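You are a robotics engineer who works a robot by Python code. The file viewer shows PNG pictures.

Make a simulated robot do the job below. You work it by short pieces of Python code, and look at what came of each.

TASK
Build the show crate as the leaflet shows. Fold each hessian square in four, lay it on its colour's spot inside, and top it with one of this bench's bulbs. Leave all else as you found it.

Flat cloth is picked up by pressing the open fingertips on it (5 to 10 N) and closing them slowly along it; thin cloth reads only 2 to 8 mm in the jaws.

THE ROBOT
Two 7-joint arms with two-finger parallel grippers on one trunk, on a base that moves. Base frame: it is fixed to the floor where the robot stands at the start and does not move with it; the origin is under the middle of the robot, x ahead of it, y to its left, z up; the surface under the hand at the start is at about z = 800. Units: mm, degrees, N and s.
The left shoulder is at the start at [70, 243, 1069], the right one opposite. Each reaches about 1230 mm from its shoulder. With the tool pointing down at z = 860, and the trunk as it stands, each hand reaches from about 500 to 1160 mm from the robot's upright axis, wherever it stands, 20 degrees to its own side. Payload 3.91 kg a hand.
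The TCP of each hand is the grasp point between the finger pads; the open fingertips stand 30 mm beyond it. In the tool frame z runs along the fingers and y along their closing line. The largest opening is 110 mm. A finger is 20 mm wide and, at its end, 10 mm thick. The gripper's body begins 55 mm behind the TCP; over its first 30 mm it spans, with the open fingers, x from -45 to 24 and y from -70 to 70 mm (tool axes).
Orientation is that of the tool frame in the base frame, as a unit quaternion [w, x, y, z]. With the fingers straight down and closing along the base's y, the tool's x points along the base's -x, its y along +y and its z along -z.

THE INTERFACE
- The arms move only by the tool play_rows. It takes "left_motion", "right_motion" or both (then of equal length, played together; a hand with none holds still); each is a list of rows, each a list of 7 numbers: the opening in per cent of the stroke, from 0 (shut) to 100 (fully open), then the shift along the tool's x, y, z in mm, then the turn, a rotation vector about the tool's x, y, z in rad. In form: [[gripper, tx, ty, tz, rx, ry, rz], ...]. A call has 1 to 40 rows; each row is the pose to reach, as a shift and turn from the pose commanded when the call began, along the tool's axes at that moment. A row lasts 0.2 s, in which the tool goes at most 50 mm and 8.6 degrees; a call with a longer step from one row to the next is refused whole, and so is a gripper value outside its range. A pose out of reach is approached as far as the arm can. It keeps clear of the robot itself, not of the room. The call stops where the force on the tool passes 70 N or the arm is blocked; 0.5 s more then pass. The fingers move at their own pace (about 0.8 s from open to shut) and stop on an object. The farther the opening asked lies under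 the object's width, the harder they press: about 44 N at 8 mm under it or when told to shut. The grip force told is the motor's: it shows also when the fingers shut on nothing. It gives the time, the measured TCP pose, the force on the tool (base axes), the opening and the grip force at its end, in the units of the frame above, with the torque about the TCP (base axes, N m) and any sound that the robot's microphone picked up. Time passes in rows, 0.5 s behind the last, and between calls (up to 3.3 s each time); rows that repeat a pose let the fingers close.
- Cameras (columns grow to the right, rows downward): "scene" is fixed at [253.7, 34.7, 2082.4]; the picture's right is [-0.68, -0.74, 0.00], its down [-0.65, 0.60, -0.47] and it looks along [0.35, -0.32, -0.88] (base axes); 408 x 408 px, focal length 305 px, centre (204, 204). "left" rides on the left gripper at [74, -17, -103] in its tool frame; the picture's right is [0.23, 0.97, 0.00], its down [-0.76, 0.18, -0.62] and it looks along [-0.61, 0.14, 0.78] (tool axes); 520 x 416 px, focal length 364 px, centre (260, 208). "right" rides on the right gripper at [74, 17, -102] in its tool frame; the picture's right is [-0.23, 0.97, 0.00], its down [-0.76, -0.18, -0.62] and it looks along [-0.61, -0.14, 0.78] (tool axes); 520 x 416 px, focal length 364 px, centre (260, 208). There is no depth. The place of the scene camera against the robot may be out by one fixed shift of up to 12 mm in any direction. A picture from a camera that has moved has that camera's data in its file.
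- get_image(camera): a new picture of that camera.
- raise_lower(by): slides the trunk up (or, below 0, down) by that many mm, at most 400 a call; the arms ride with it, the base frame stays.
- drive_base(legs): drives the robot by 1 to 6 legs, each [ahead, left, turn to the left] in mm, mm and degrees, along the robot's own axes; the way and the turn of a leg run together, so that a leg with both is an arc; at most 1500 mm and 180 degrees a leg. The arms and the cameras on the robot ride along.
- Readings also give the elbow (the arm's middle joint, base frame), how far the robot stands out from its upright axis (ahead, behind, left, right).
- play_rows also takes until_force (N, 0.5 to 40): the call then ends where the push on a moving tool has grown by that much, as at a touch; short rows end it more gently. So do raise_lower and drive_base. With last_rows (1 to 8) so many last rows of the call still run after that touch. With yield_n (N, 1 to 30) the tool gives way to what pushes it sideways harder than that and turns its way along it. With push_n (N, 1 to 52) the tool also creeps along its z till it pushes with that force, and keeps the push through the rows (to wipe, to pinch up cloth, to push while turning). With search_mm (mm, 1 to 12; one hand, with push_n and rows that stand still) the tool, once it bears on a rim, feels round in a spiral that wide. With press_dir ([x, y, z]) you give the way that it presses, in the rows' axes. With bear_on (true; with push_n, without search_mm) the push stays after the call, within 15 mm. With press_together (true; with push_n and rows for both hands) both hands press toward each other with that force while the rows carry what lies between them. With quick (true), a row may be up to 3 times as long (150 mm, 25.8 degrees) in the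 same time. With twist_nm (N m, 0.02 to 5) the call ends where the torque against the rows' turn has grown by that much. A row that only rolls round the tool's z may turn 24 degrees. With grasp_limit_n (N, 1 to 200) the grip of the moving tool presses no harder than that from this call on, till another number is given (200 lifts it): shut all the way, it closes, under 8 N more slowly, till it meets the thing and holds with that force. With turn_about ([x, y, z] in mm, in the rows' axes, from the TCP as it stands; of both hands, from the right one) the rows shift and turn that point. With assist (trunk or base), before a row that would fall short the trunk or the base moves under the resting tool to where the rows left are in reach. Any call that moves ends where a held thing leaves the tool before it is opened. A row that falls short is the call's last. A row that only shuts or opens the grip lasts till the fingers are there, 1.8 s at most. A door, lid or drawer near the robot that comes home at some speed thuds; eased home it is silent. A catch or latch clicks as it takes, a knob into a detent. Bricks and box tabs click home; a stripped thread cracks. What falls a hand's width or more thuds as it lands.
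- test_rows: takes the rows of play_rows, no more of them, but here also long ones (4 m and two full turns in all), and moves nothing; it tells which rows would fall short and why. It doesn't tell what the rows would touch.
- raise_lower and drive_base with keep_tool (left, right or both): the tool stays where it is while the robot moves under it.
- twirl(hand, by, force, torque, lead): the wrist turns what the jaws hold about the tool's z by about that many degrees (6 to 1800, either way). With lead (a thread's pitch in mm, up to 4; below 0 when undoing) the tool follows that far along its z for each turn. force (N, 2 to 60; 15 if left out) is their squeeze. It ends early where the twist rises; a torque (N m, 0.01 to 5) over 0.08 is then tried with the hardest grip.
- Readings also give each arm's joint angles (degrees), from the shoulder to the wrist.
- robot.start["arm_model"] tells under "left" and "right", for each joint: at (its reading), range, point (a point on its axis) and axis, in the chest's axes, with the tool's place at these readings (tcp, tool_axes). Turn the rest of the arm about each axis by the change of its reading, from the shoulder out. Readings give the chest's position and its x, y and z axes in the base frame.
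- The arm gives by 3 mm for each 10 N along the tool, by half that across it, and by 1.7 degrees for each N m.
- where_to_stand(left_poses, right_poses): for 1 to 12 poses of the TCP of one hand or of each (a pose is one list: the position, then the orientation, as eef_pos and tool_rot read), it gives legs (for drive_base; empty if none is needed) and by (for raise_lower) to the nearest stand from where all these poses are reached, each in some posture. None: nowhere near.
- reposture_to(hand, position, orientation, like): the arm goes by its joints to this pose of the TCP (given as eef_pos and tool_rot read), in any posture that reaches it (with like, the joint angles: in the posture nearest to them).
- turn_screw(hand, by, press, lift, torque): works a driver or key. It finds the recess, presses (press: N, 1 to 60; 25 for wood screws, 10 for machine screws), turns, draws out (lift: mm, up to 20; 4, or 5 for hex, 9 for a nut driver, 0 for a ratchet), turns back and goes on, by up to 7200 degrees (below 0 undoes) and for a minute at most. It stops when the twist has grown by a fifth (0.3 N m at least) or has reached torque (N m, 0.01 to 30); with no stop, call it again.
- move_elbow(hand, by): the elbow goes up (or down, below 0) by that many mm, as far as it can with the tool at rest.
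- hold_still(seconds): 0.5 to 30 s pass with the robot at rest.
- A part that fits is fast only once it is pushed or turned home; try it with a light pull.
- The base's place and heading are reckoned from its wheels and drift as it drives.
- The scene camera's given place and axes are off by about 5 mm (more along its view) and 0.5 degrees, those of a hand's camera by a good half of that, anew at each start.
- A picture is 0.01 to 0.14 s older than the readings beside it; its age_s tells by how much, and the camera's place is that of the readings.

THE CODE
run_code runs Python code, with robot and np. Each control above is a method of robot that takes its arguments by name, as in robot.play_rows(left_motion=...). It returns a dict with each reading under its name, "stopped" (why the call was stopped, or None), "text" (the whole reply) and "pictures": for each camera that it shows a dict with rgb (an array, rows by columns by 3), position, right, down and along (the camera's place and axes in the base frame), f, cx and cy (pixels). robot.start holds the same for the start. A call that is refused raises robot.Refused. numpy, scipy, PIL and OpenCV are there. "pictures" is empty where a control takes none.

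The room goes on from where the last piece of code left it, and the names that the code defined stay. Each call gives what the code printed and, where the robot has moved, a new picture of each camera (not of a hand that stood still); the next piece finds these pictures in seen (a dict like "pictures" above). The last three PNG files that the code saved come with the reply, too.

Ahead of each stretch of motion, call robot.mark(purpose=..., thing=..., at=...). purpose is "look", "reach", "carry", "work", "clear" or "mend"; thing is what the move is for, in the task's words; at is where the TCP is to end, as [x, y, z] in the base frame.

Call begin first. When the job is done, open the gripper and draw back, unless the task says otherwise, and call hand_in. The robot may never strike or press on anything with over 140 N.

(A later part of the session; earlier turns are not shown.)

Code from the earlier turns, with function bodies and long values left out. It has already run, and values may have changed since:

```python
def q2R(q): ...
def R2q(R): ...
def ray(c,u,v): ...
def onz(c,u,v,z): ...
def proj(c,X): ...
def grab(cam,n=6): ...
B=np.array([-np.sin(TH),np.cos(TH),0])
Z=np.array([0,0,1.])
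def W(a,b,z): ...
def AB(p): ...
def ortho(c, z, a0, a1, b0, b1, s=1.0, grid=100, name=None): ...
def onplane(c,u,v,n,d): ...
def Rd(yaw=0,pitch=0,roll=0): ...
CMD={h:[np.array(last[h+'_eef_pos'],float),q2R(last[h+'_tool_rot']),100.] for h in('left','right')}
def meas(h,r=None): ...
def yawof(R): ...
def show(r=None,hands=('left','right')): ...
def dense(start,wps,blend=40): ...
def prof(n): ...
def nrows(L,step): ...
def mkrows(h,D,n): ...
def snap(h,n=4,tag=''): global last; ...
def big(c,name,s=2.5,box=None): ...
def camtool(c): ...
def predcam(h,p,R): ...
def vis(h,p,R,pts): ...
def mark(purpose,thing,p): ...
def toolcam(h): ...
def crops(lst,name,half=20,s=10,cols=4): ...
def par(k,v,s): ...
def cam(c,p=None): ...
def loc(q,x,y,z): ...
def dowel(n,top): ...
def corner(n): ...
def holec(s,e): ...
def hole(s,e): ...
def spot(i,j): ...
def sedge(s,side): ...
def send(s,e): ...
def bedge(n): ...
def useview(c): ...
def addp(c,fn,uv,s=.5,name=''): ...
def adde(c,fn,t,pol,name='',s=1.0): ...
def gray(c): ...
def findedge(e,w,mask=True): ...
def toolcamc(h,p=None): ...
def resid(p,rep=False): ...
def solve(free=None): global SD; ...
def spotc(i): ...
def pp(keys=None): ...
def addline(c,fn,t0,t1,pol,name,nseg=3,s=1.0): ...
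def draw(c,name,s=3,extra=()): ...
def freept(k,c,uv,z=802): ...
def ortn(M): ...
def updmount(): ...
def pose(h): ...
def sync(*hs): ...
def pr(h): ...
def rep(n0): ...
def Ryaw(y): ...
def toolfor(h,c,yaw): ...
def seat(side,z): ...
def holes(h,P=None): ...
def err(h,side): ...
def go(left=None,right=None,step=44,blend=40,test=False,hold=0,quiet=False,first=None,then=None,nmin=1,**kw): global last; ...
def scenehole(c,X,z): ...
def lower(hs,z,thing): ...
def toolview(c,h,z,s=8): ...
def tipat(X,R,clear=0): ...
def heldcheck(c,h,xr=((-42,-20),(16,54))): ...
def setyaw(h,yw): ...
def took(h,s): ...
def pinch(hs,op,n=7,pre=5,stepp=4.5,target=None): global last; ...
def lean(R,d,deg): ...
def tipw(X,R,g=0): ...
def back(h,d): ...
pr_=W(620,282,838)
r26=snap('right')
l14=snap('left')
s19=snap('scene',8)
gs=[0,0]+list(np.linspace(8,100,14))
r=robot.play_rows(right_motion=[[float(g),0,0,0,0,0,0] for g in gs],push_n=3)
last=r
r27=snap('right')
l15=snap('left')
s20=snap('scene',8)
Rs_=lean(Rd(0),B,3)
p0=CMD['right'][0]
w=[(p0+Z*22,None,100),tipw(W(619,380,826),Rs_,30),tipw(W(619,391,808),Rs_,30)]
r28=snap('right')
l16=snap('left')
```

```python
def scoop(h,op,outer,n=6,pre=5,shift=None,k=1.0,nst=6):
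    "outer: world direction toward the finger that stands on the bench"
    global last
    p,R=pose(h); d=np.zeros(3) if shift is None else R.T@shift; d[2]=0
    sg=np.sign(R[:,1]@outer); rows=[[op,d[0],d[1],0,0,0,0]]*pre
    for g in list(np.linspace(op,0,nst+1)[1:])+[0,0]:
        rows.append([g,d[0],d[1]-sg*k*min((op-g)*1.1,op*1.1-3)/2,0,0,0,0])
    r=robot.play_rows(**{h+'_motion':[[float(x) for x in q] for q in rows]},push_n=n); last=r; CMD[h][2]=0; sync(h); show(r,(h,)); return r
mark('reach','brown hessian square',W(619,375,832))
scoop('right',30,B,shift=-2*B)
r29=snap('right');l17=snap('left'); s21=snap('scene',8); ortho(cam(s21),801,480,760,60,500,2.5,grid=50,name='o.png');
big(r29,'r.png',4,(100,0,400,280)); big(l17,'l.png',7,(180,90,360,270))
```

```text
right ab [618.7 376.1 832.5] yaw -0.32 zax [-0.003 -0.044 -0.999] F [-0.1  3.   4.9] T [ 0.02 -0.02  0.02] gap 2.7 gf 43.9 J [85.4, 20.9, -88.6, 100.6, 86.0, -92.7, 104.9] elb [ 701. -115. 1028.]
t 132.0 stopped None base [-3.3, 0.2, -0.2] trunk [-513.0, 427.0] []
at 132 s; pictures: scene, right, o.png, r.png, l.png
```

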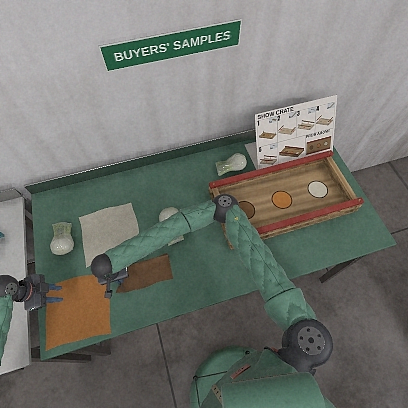

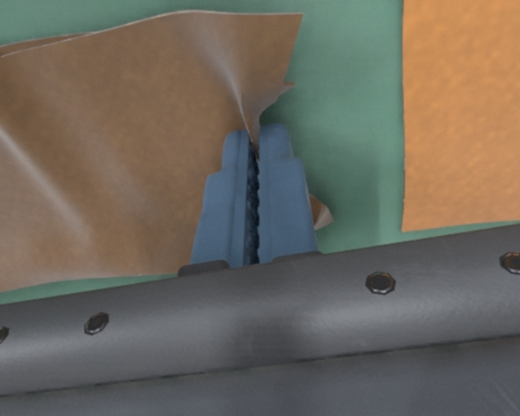

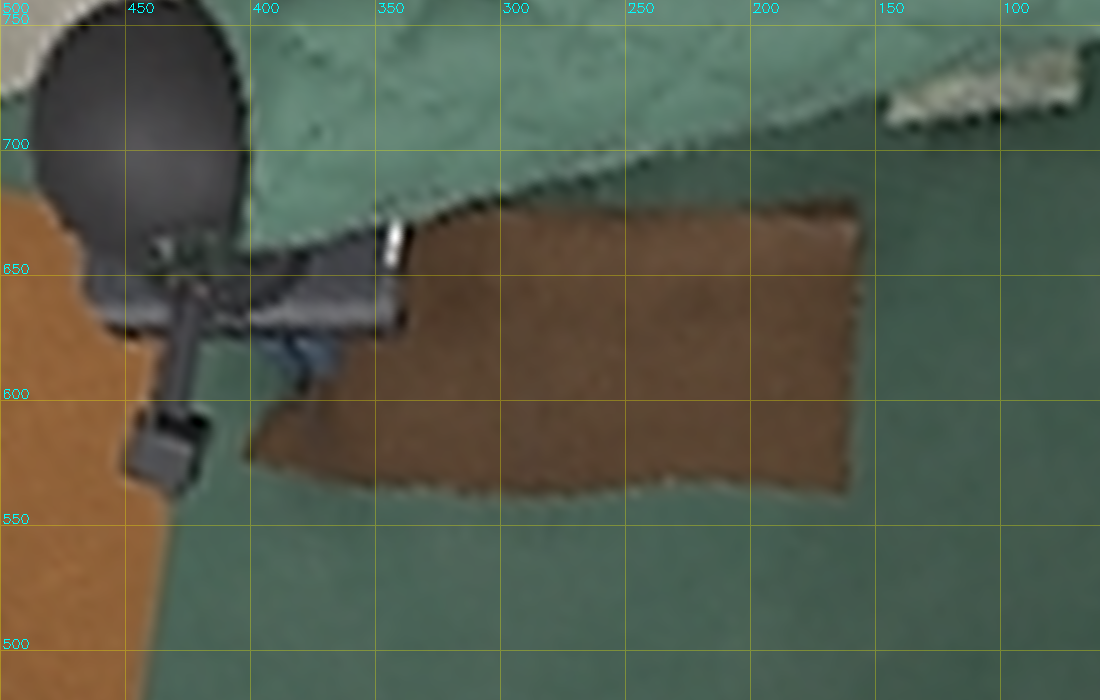

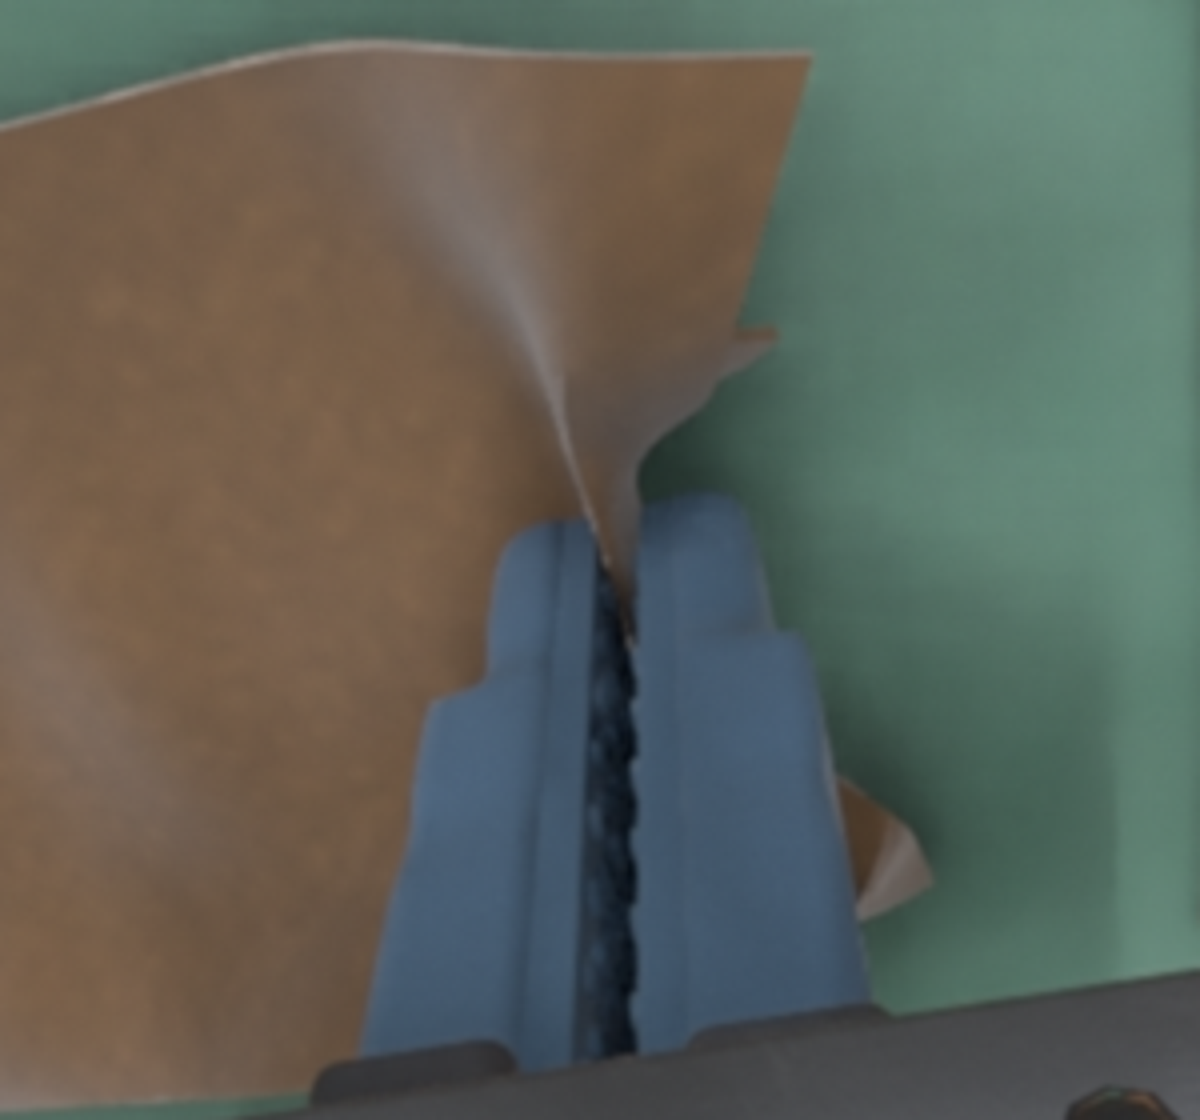

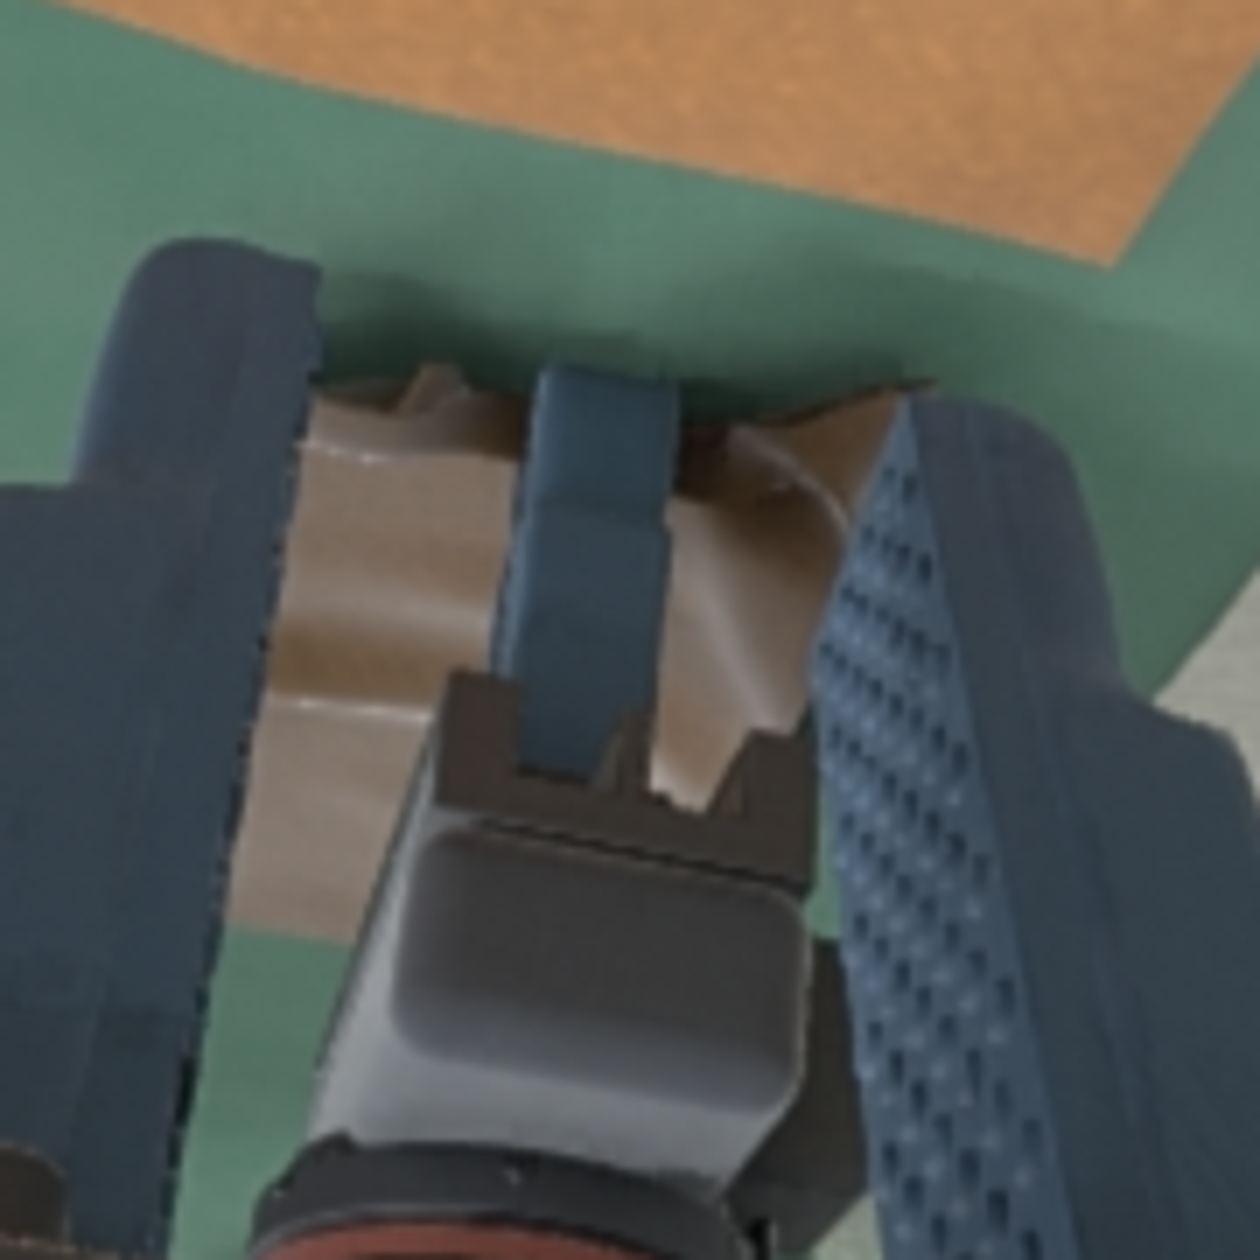

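```python
R00=Rd(0)
path=[(362,835,0),(330,868,4),(285,884,10)]
w=[tipw(W(619,b,z),lean(R00,-B,dg)) for b,z,dg in path]
mark('work','fold brown hessian square',tipw(W(619,188,812),lean(R00,-B,20))[0])
go(right=w,step=18,blend=15)
r30=snap('right');l18=snap('left'); s22=snap('scene',8); big(s22,'s.png',8,(90,230,200,330))
big(r30,'r.png',2.5); big(l18,'l.png',7,(180,110,360,290))
```

```text
right ab [619.5 279.4 911.5] yaw 0.29 zax [-0.004  0.165 -0.986] F [ 0.2  0.5 -0.3] T [-0.11  0.02  0.  ] gap 2.3 gf 44.3 J [86.6, 34.8, -81.6, 115.2, 87.4, -87.6, 104.8] elb [ 705. -246. 1045.]
t 134.6 stopped None base [-3.3, 0.2, -0.2] trunk [-513.0, 427.0] []
at 135 s; pictures: scene, right, s.png, r.png, l.png
```

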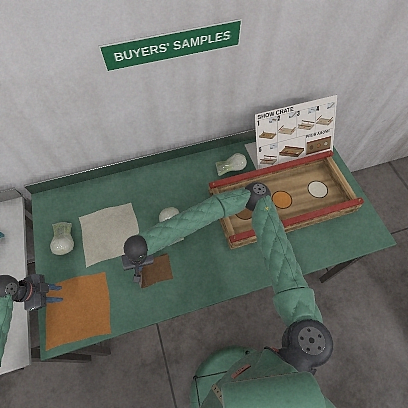

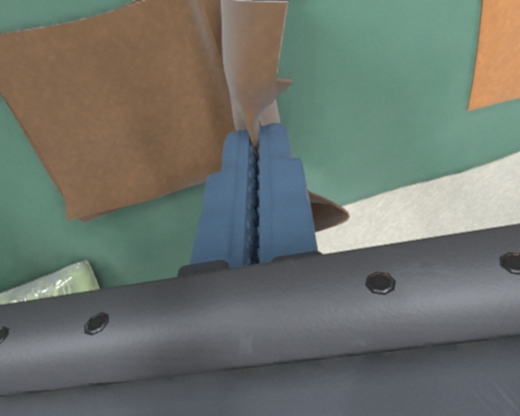

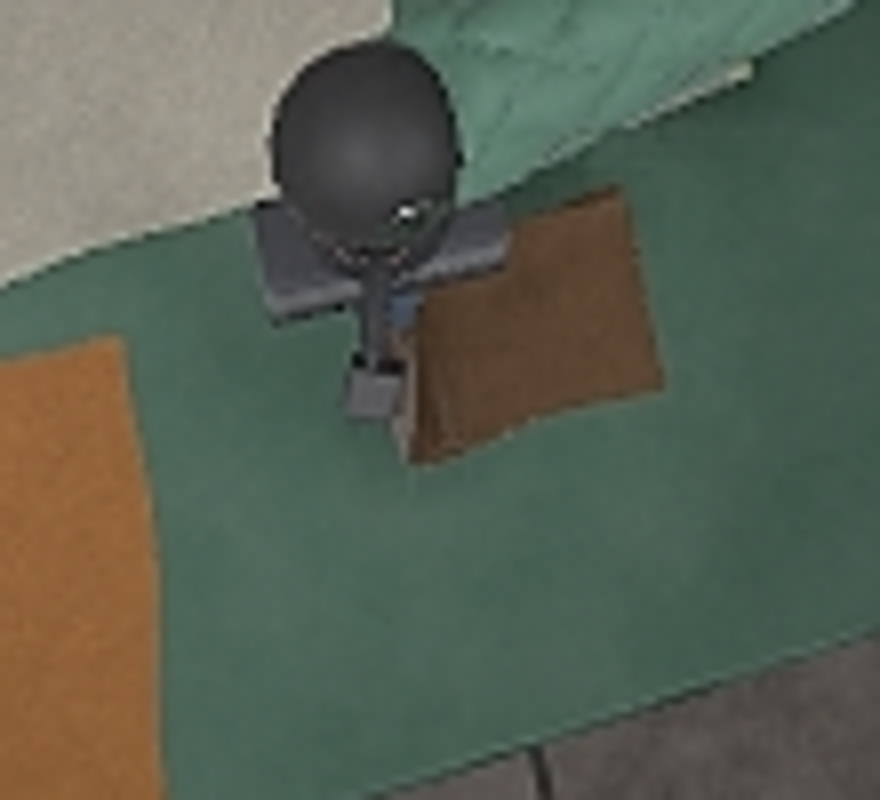

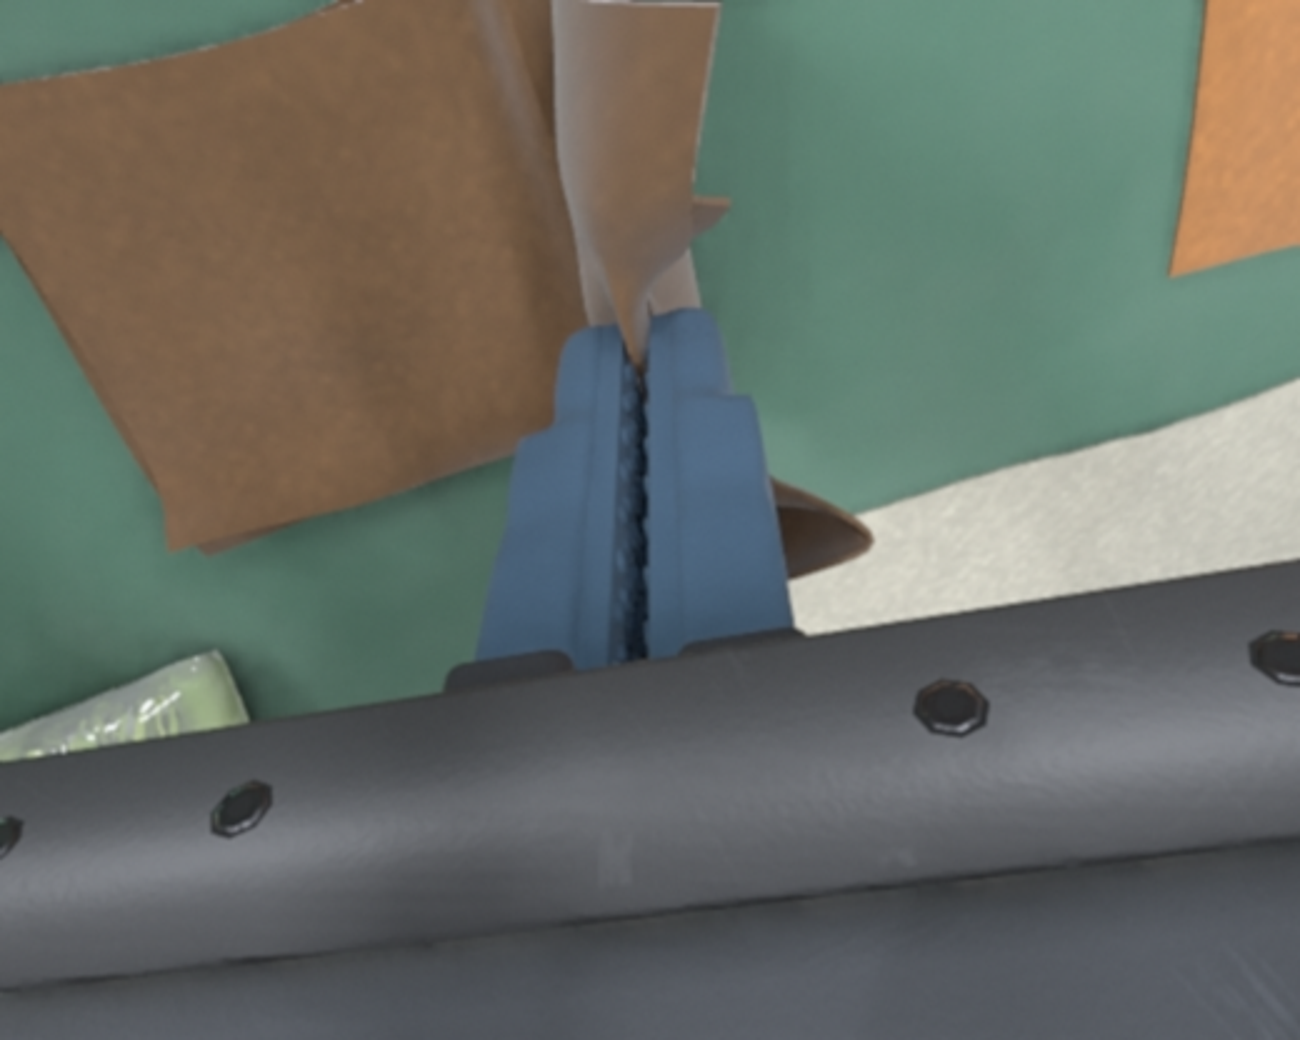

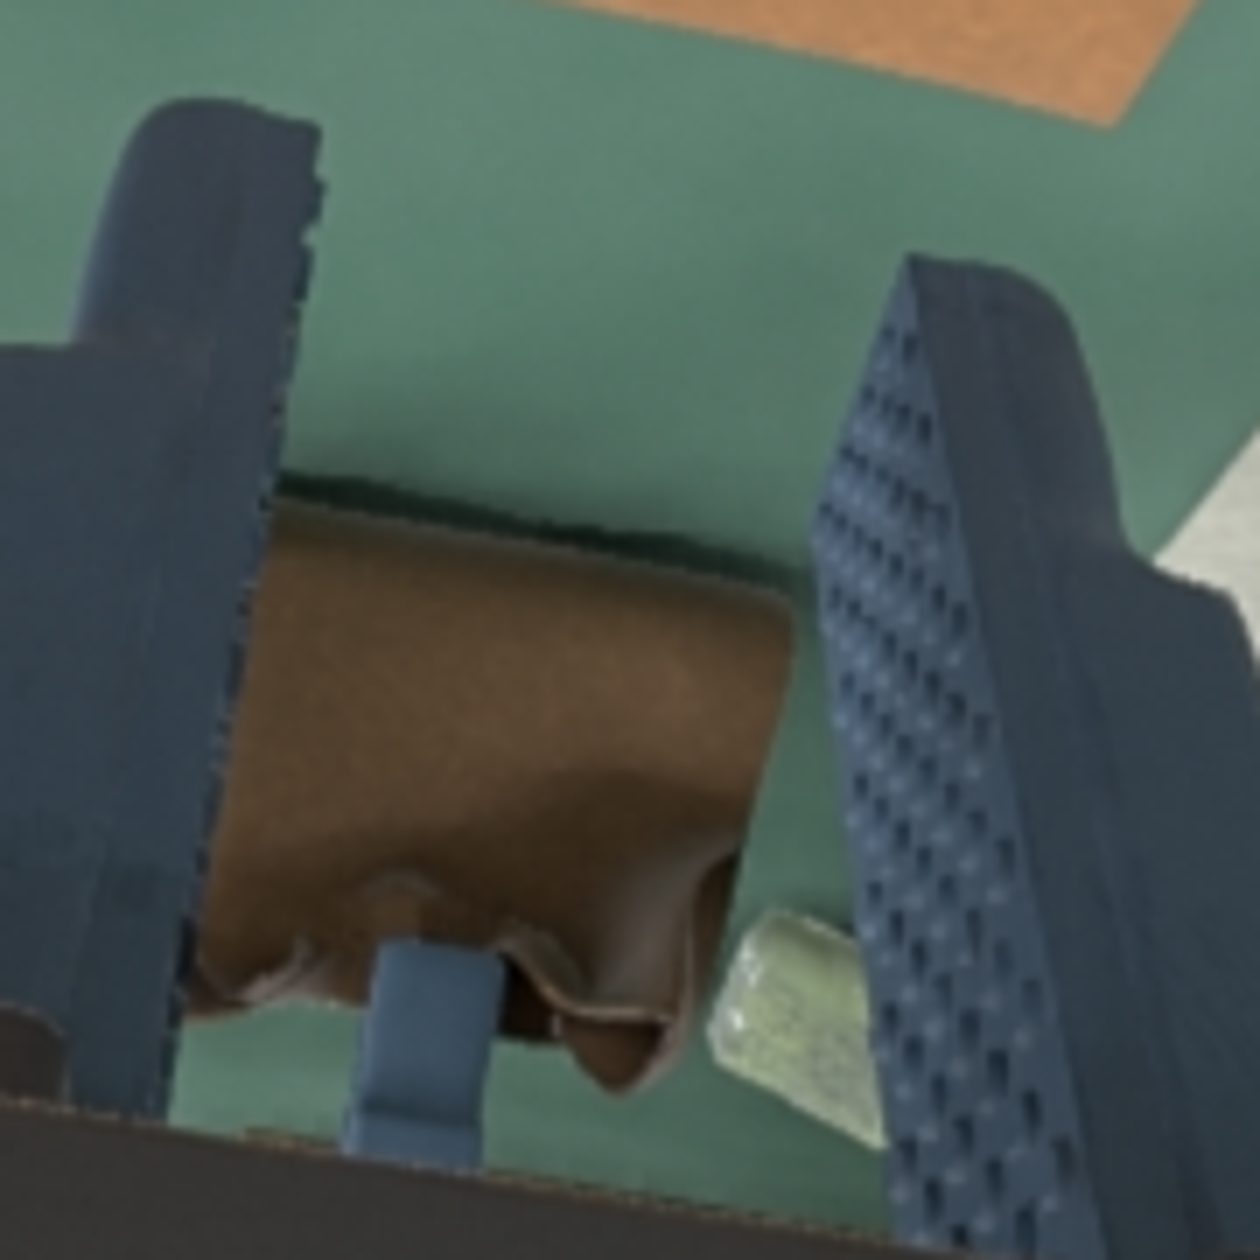

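```python
path=[(245,874,14),(208,846,18),(185,814,20)]
w=[tipw(W(619,b,z),lean(R00,-B,dg)) for b,z,dg in path]
go(right=w,step=18,blend=15)
r31=snap('right');l19=snap('left'); s23=snap('scene',8); ortho(cam(s23),803,480,760,60,500,2.5,grid=50,name='o.png');
big(r31,'r.png',2.5); big(l19,'l.png',7,(180,110,360,290))
```

```text
right ab [619.4 173.7 840. ] yaw 0.28 zax [-0.002  0.333 -0.943] F [-0.5 -0.4  0.7] T [ 0.   -0.05 -0.02] gap 2.3 gf 43.7 J [77.6, 50.3, -81.2, 126.4, 79.2, -74.7, 100.3] elb [ 664. -391.  994.]
t 137.7 stopped None base [-3.3, 0.2, -0.2] trunk [-513.0, 427.0] []
at 138 s; pictures: scene, right, o.png, r.png, l.png
```

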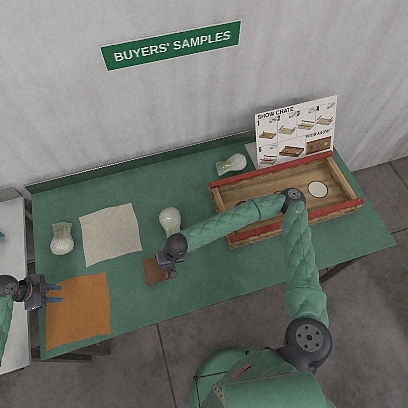

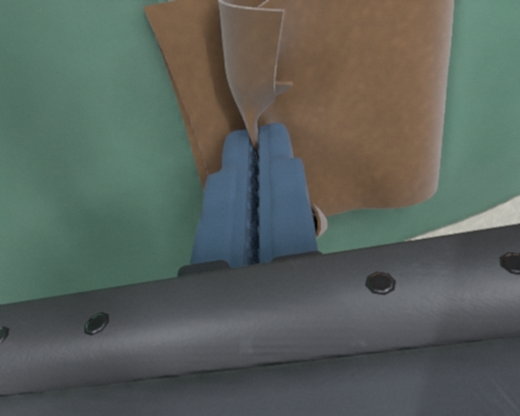

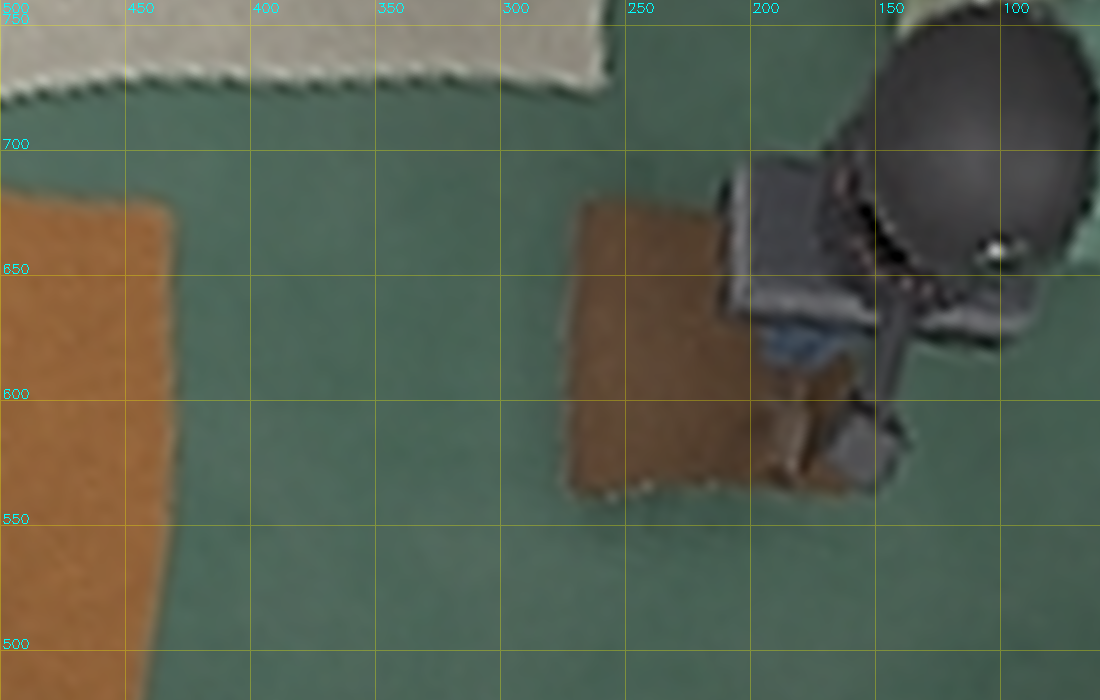

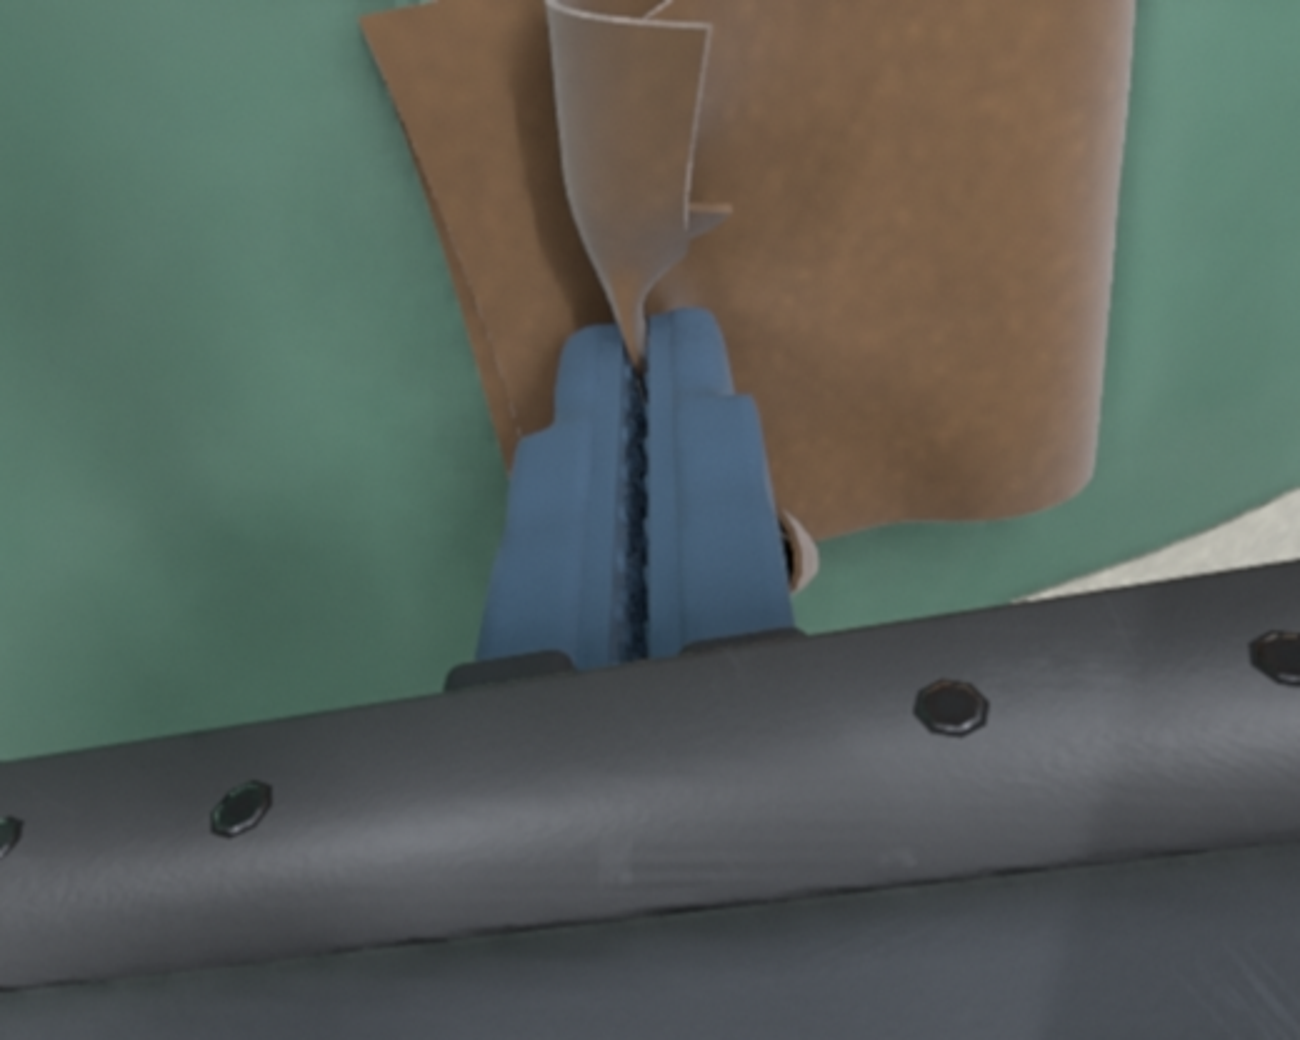

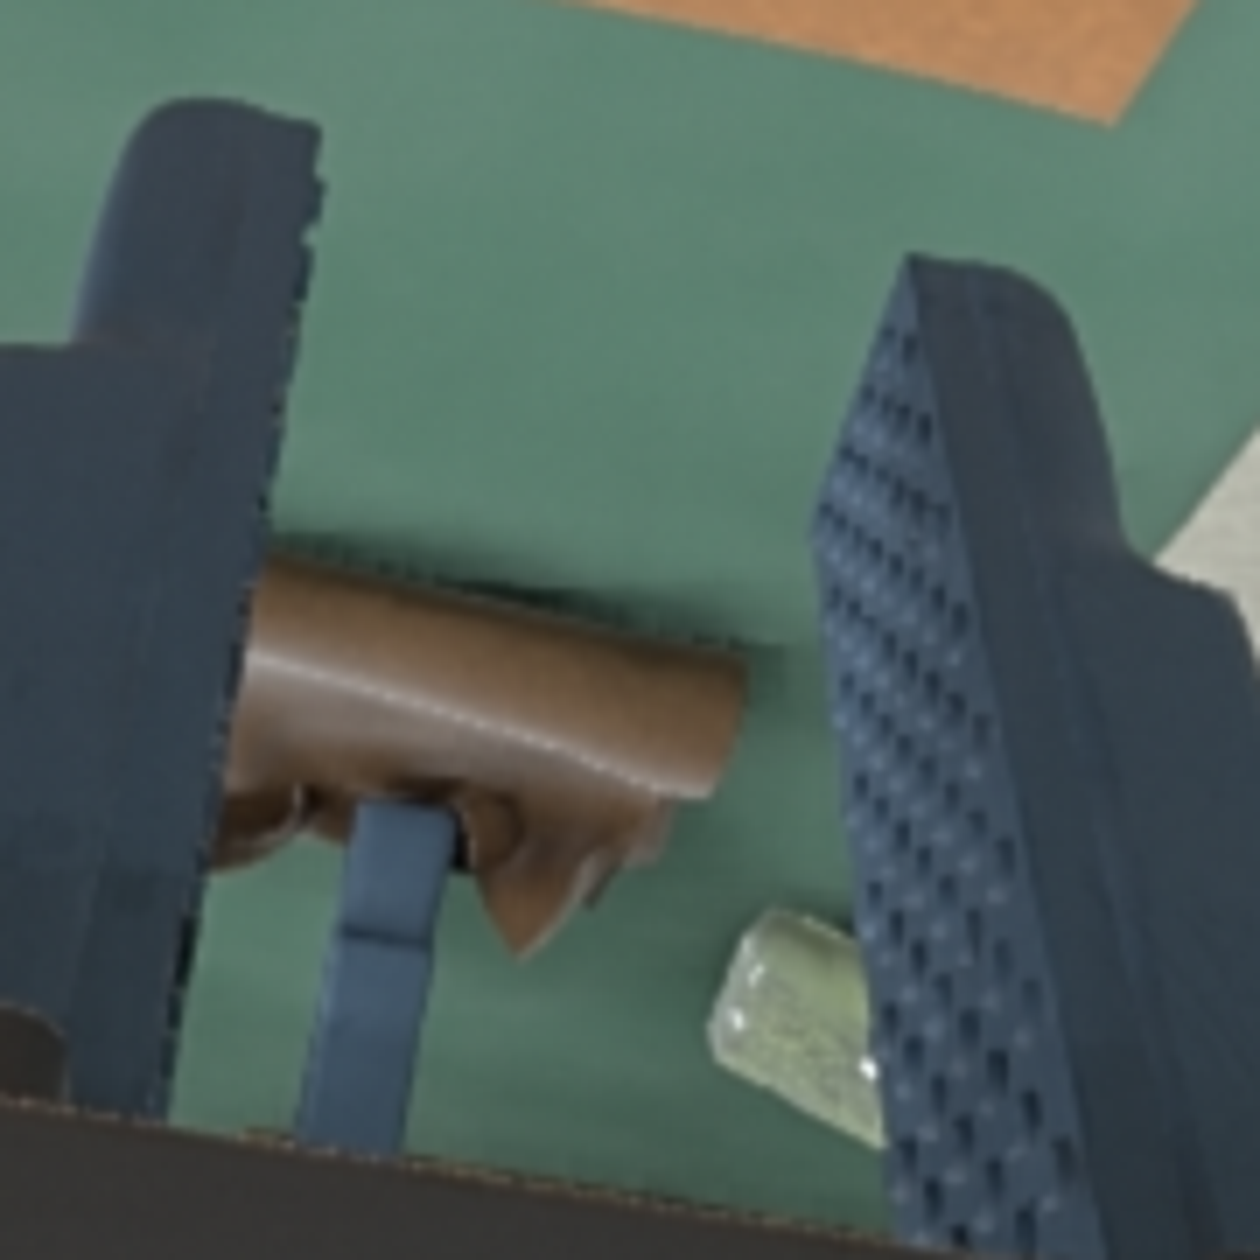

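```python
sync('right')
w=[(back('right',50)-6*B,None,32),(W(605,240,935),Rd(0),36)]
mark('clear','brown hessian square',w[-1][0])
go(right=w,first={'right':20},step=30,blend=20)
r32=snap('right');l20=snap('left'); s24=snap('scene',8); ortho(cam(r32),806,540,720,120,320,6,grid=20,name='o.png');
big(r32,'r.png',2.5); big(l20,'l.png',7,(180,110,360,290))
```

```text
right ab [605.5 239.7 935.8] yaw 0.04 zax [-0.001  0.004 -1.   ] F [-0.2  0.5 -0.1] T [-0.06 -0.02  0.  ] gap 39.4 gf 0.0 J [89.7, 35.5, -82.2, 117.2, 92.7, -96.5, 106.8] elb [ 704. -252. 1071.]
t 141.0 stopped None base [-3.3, 0.2, -0.2] trunk [-513.0, 427.0] []
at 141 s; pictures: scene, right, o.png, r.png, l.png
```

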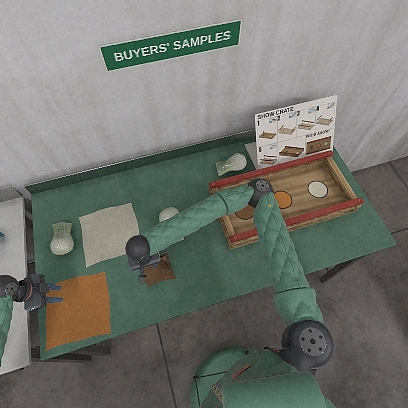

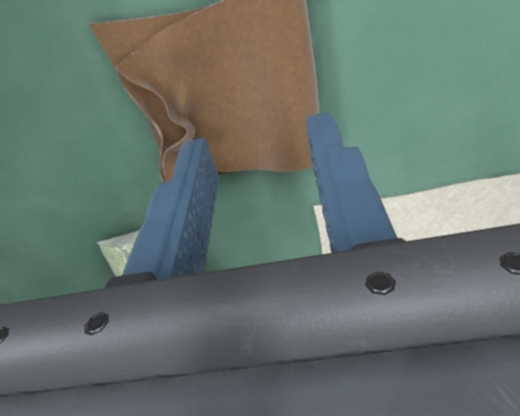

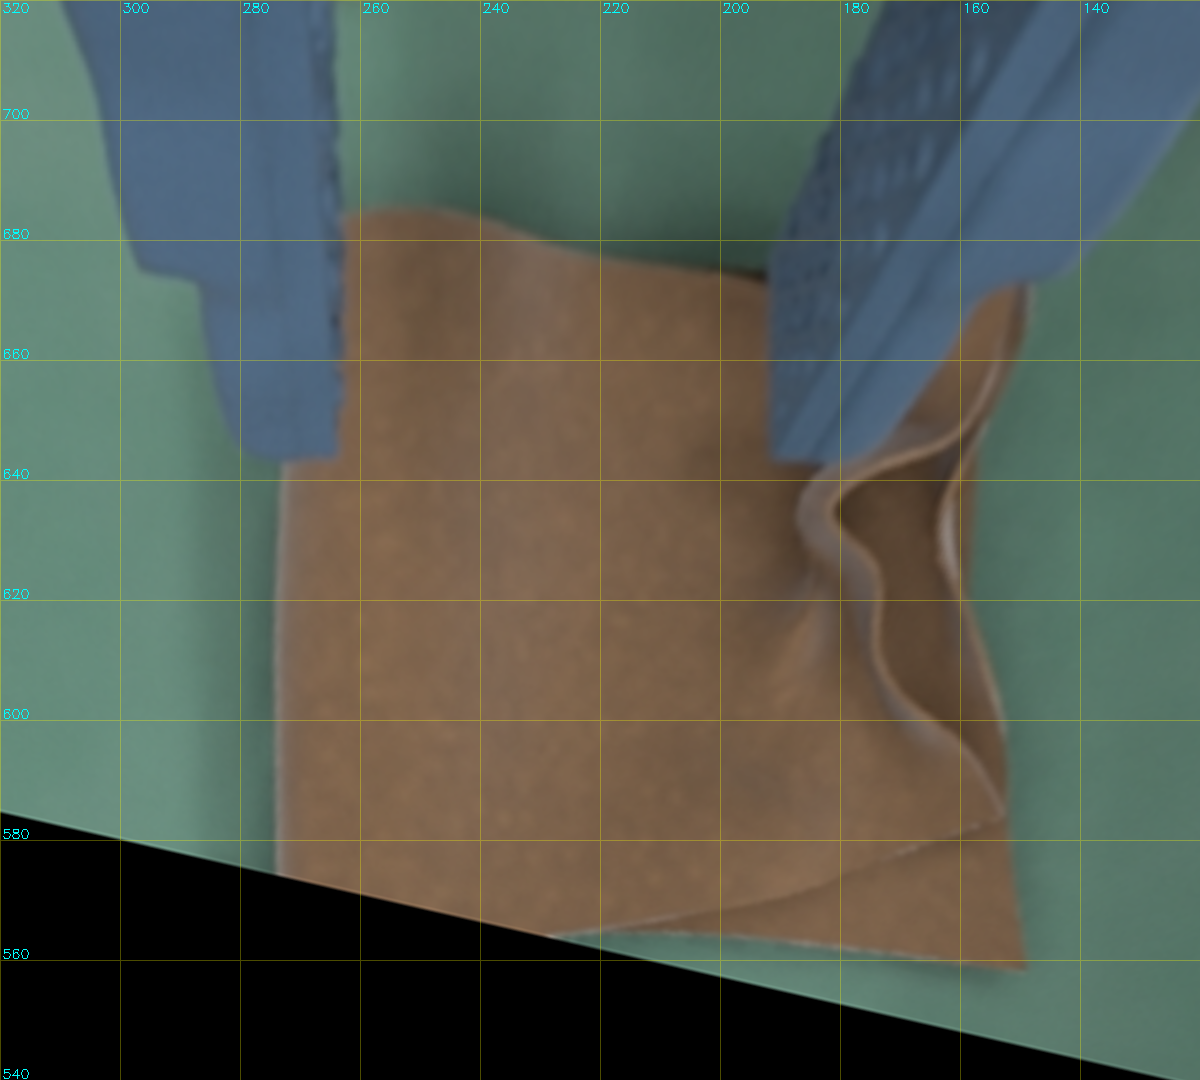

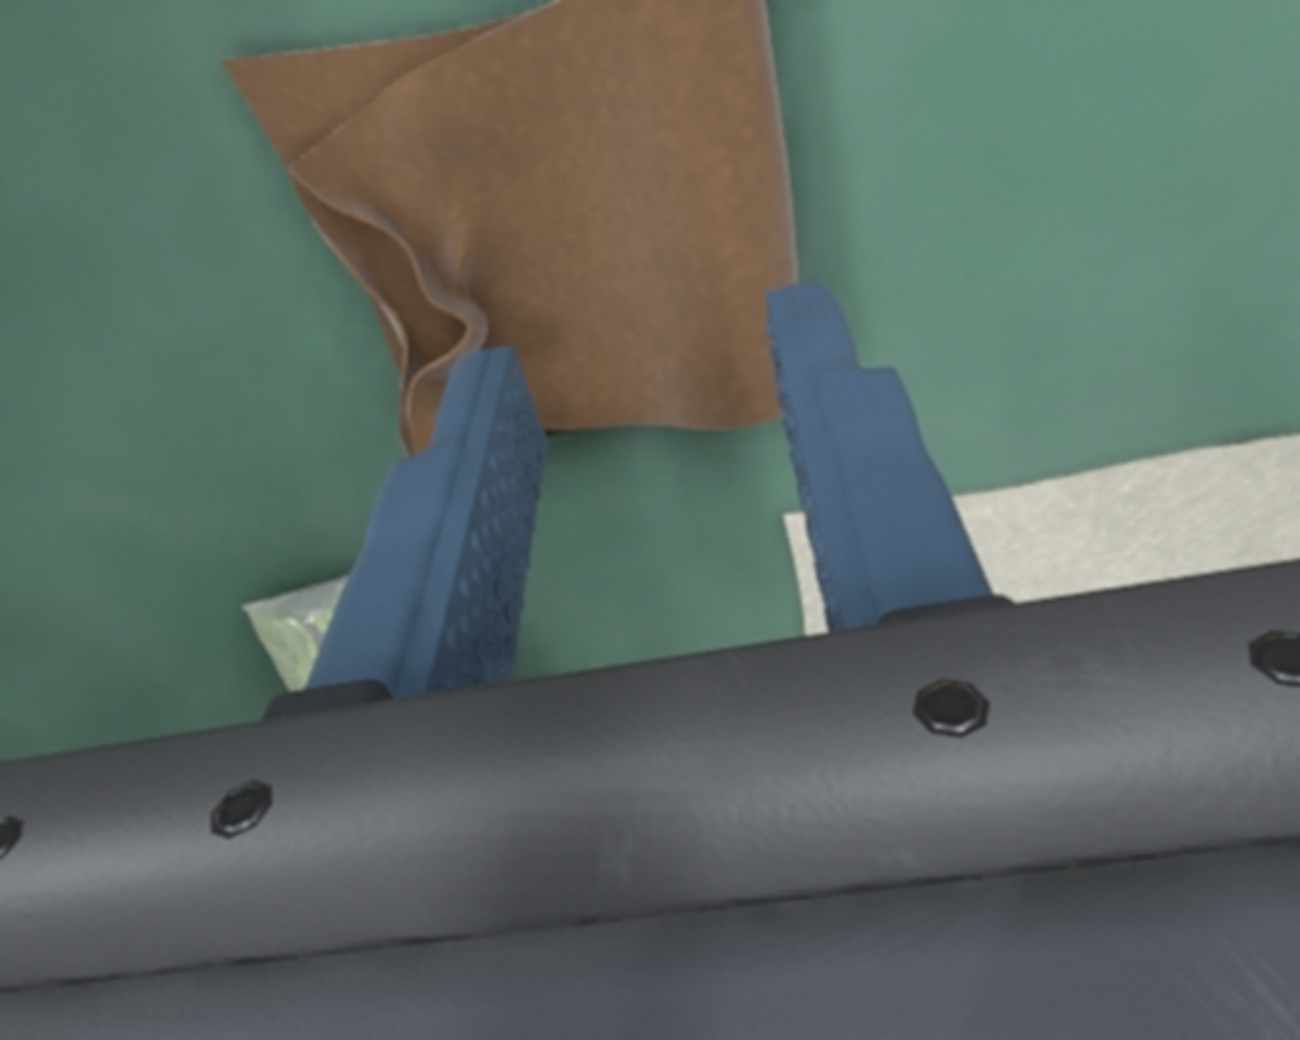

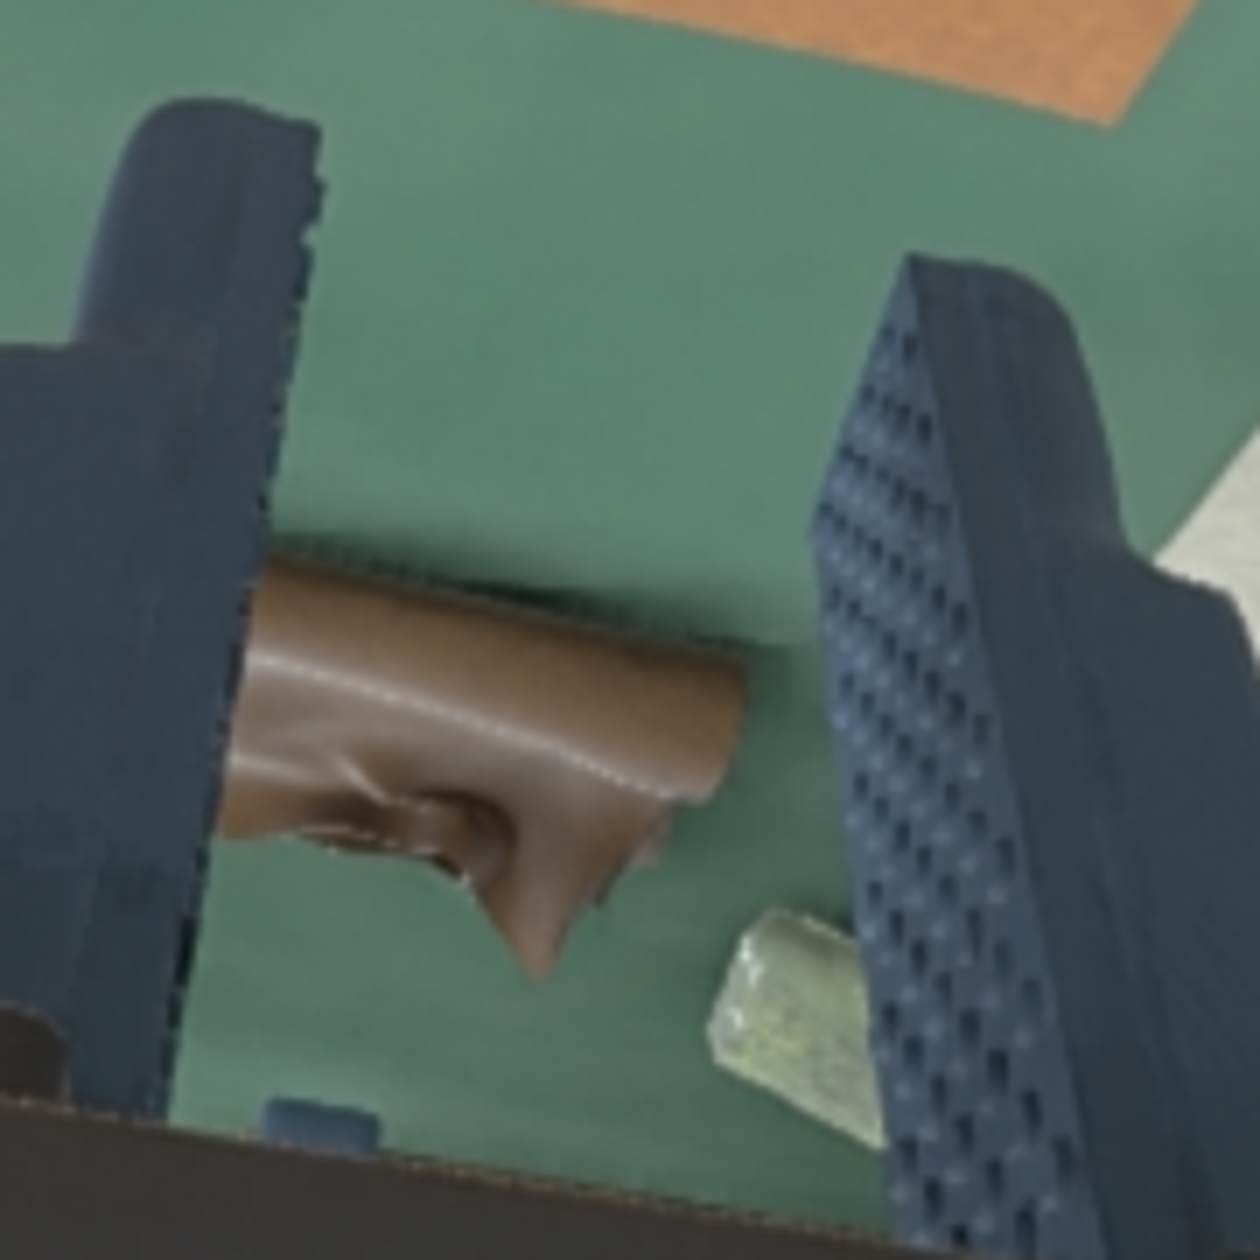

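```python
sync('right')
Rs_=lean(Rd(0),B,4)
w=[tipw(W(620,263,850),Rs_,32),tipw(W(620,263,813),Rs_,32)]
mark('reach','brown hessian square',w[-1][0])
go(right=w,step=25,blend=10)
r33=snap('right'); big(r33,'q.png',2)
scoop('right',32,B,pre=6)
r34=snap('right');l21=snap('left'); big(r34,'r.png',2.5); big(l21,'l.png',7,(180,110,360,290))
```

```text
right ab [620.7 265.1 842.9] yaw 0.05 zax [-0.003 -0.07  -0.998] F [-0.2  0.1  0. ] T [-0.03 -0.01  0.  ] gap 36.7 gf 0.0 J [85.4, 32.0, -87.9, 112.1, 87.0, -94.7, 105.0] elb [ 706. -219. 1032.]
t 142.6 stopped None base [-3.3, 0.2, -0.2] trunk [-513.0, 427.0] []
right ab [620.3 250.  833.6] yaw 0.16 zax [-0.001 -0.07  -0.998] F [-0.2  4.5  5.7] T [ 0.05 -0.02 -0.01] gap 5.9 gf 9.4 J [84.7, 33.6, -88.1, 113.5, 86.1, -94.4, 104.8] elb [ 704. -235. 1026.]
t 145.5 stopped None base [-3.3, 0.2, -0.2] trunk [-513.0, 427.0] []
at 146 s; pictures: scene, right, q.png, r.png, l.png
```

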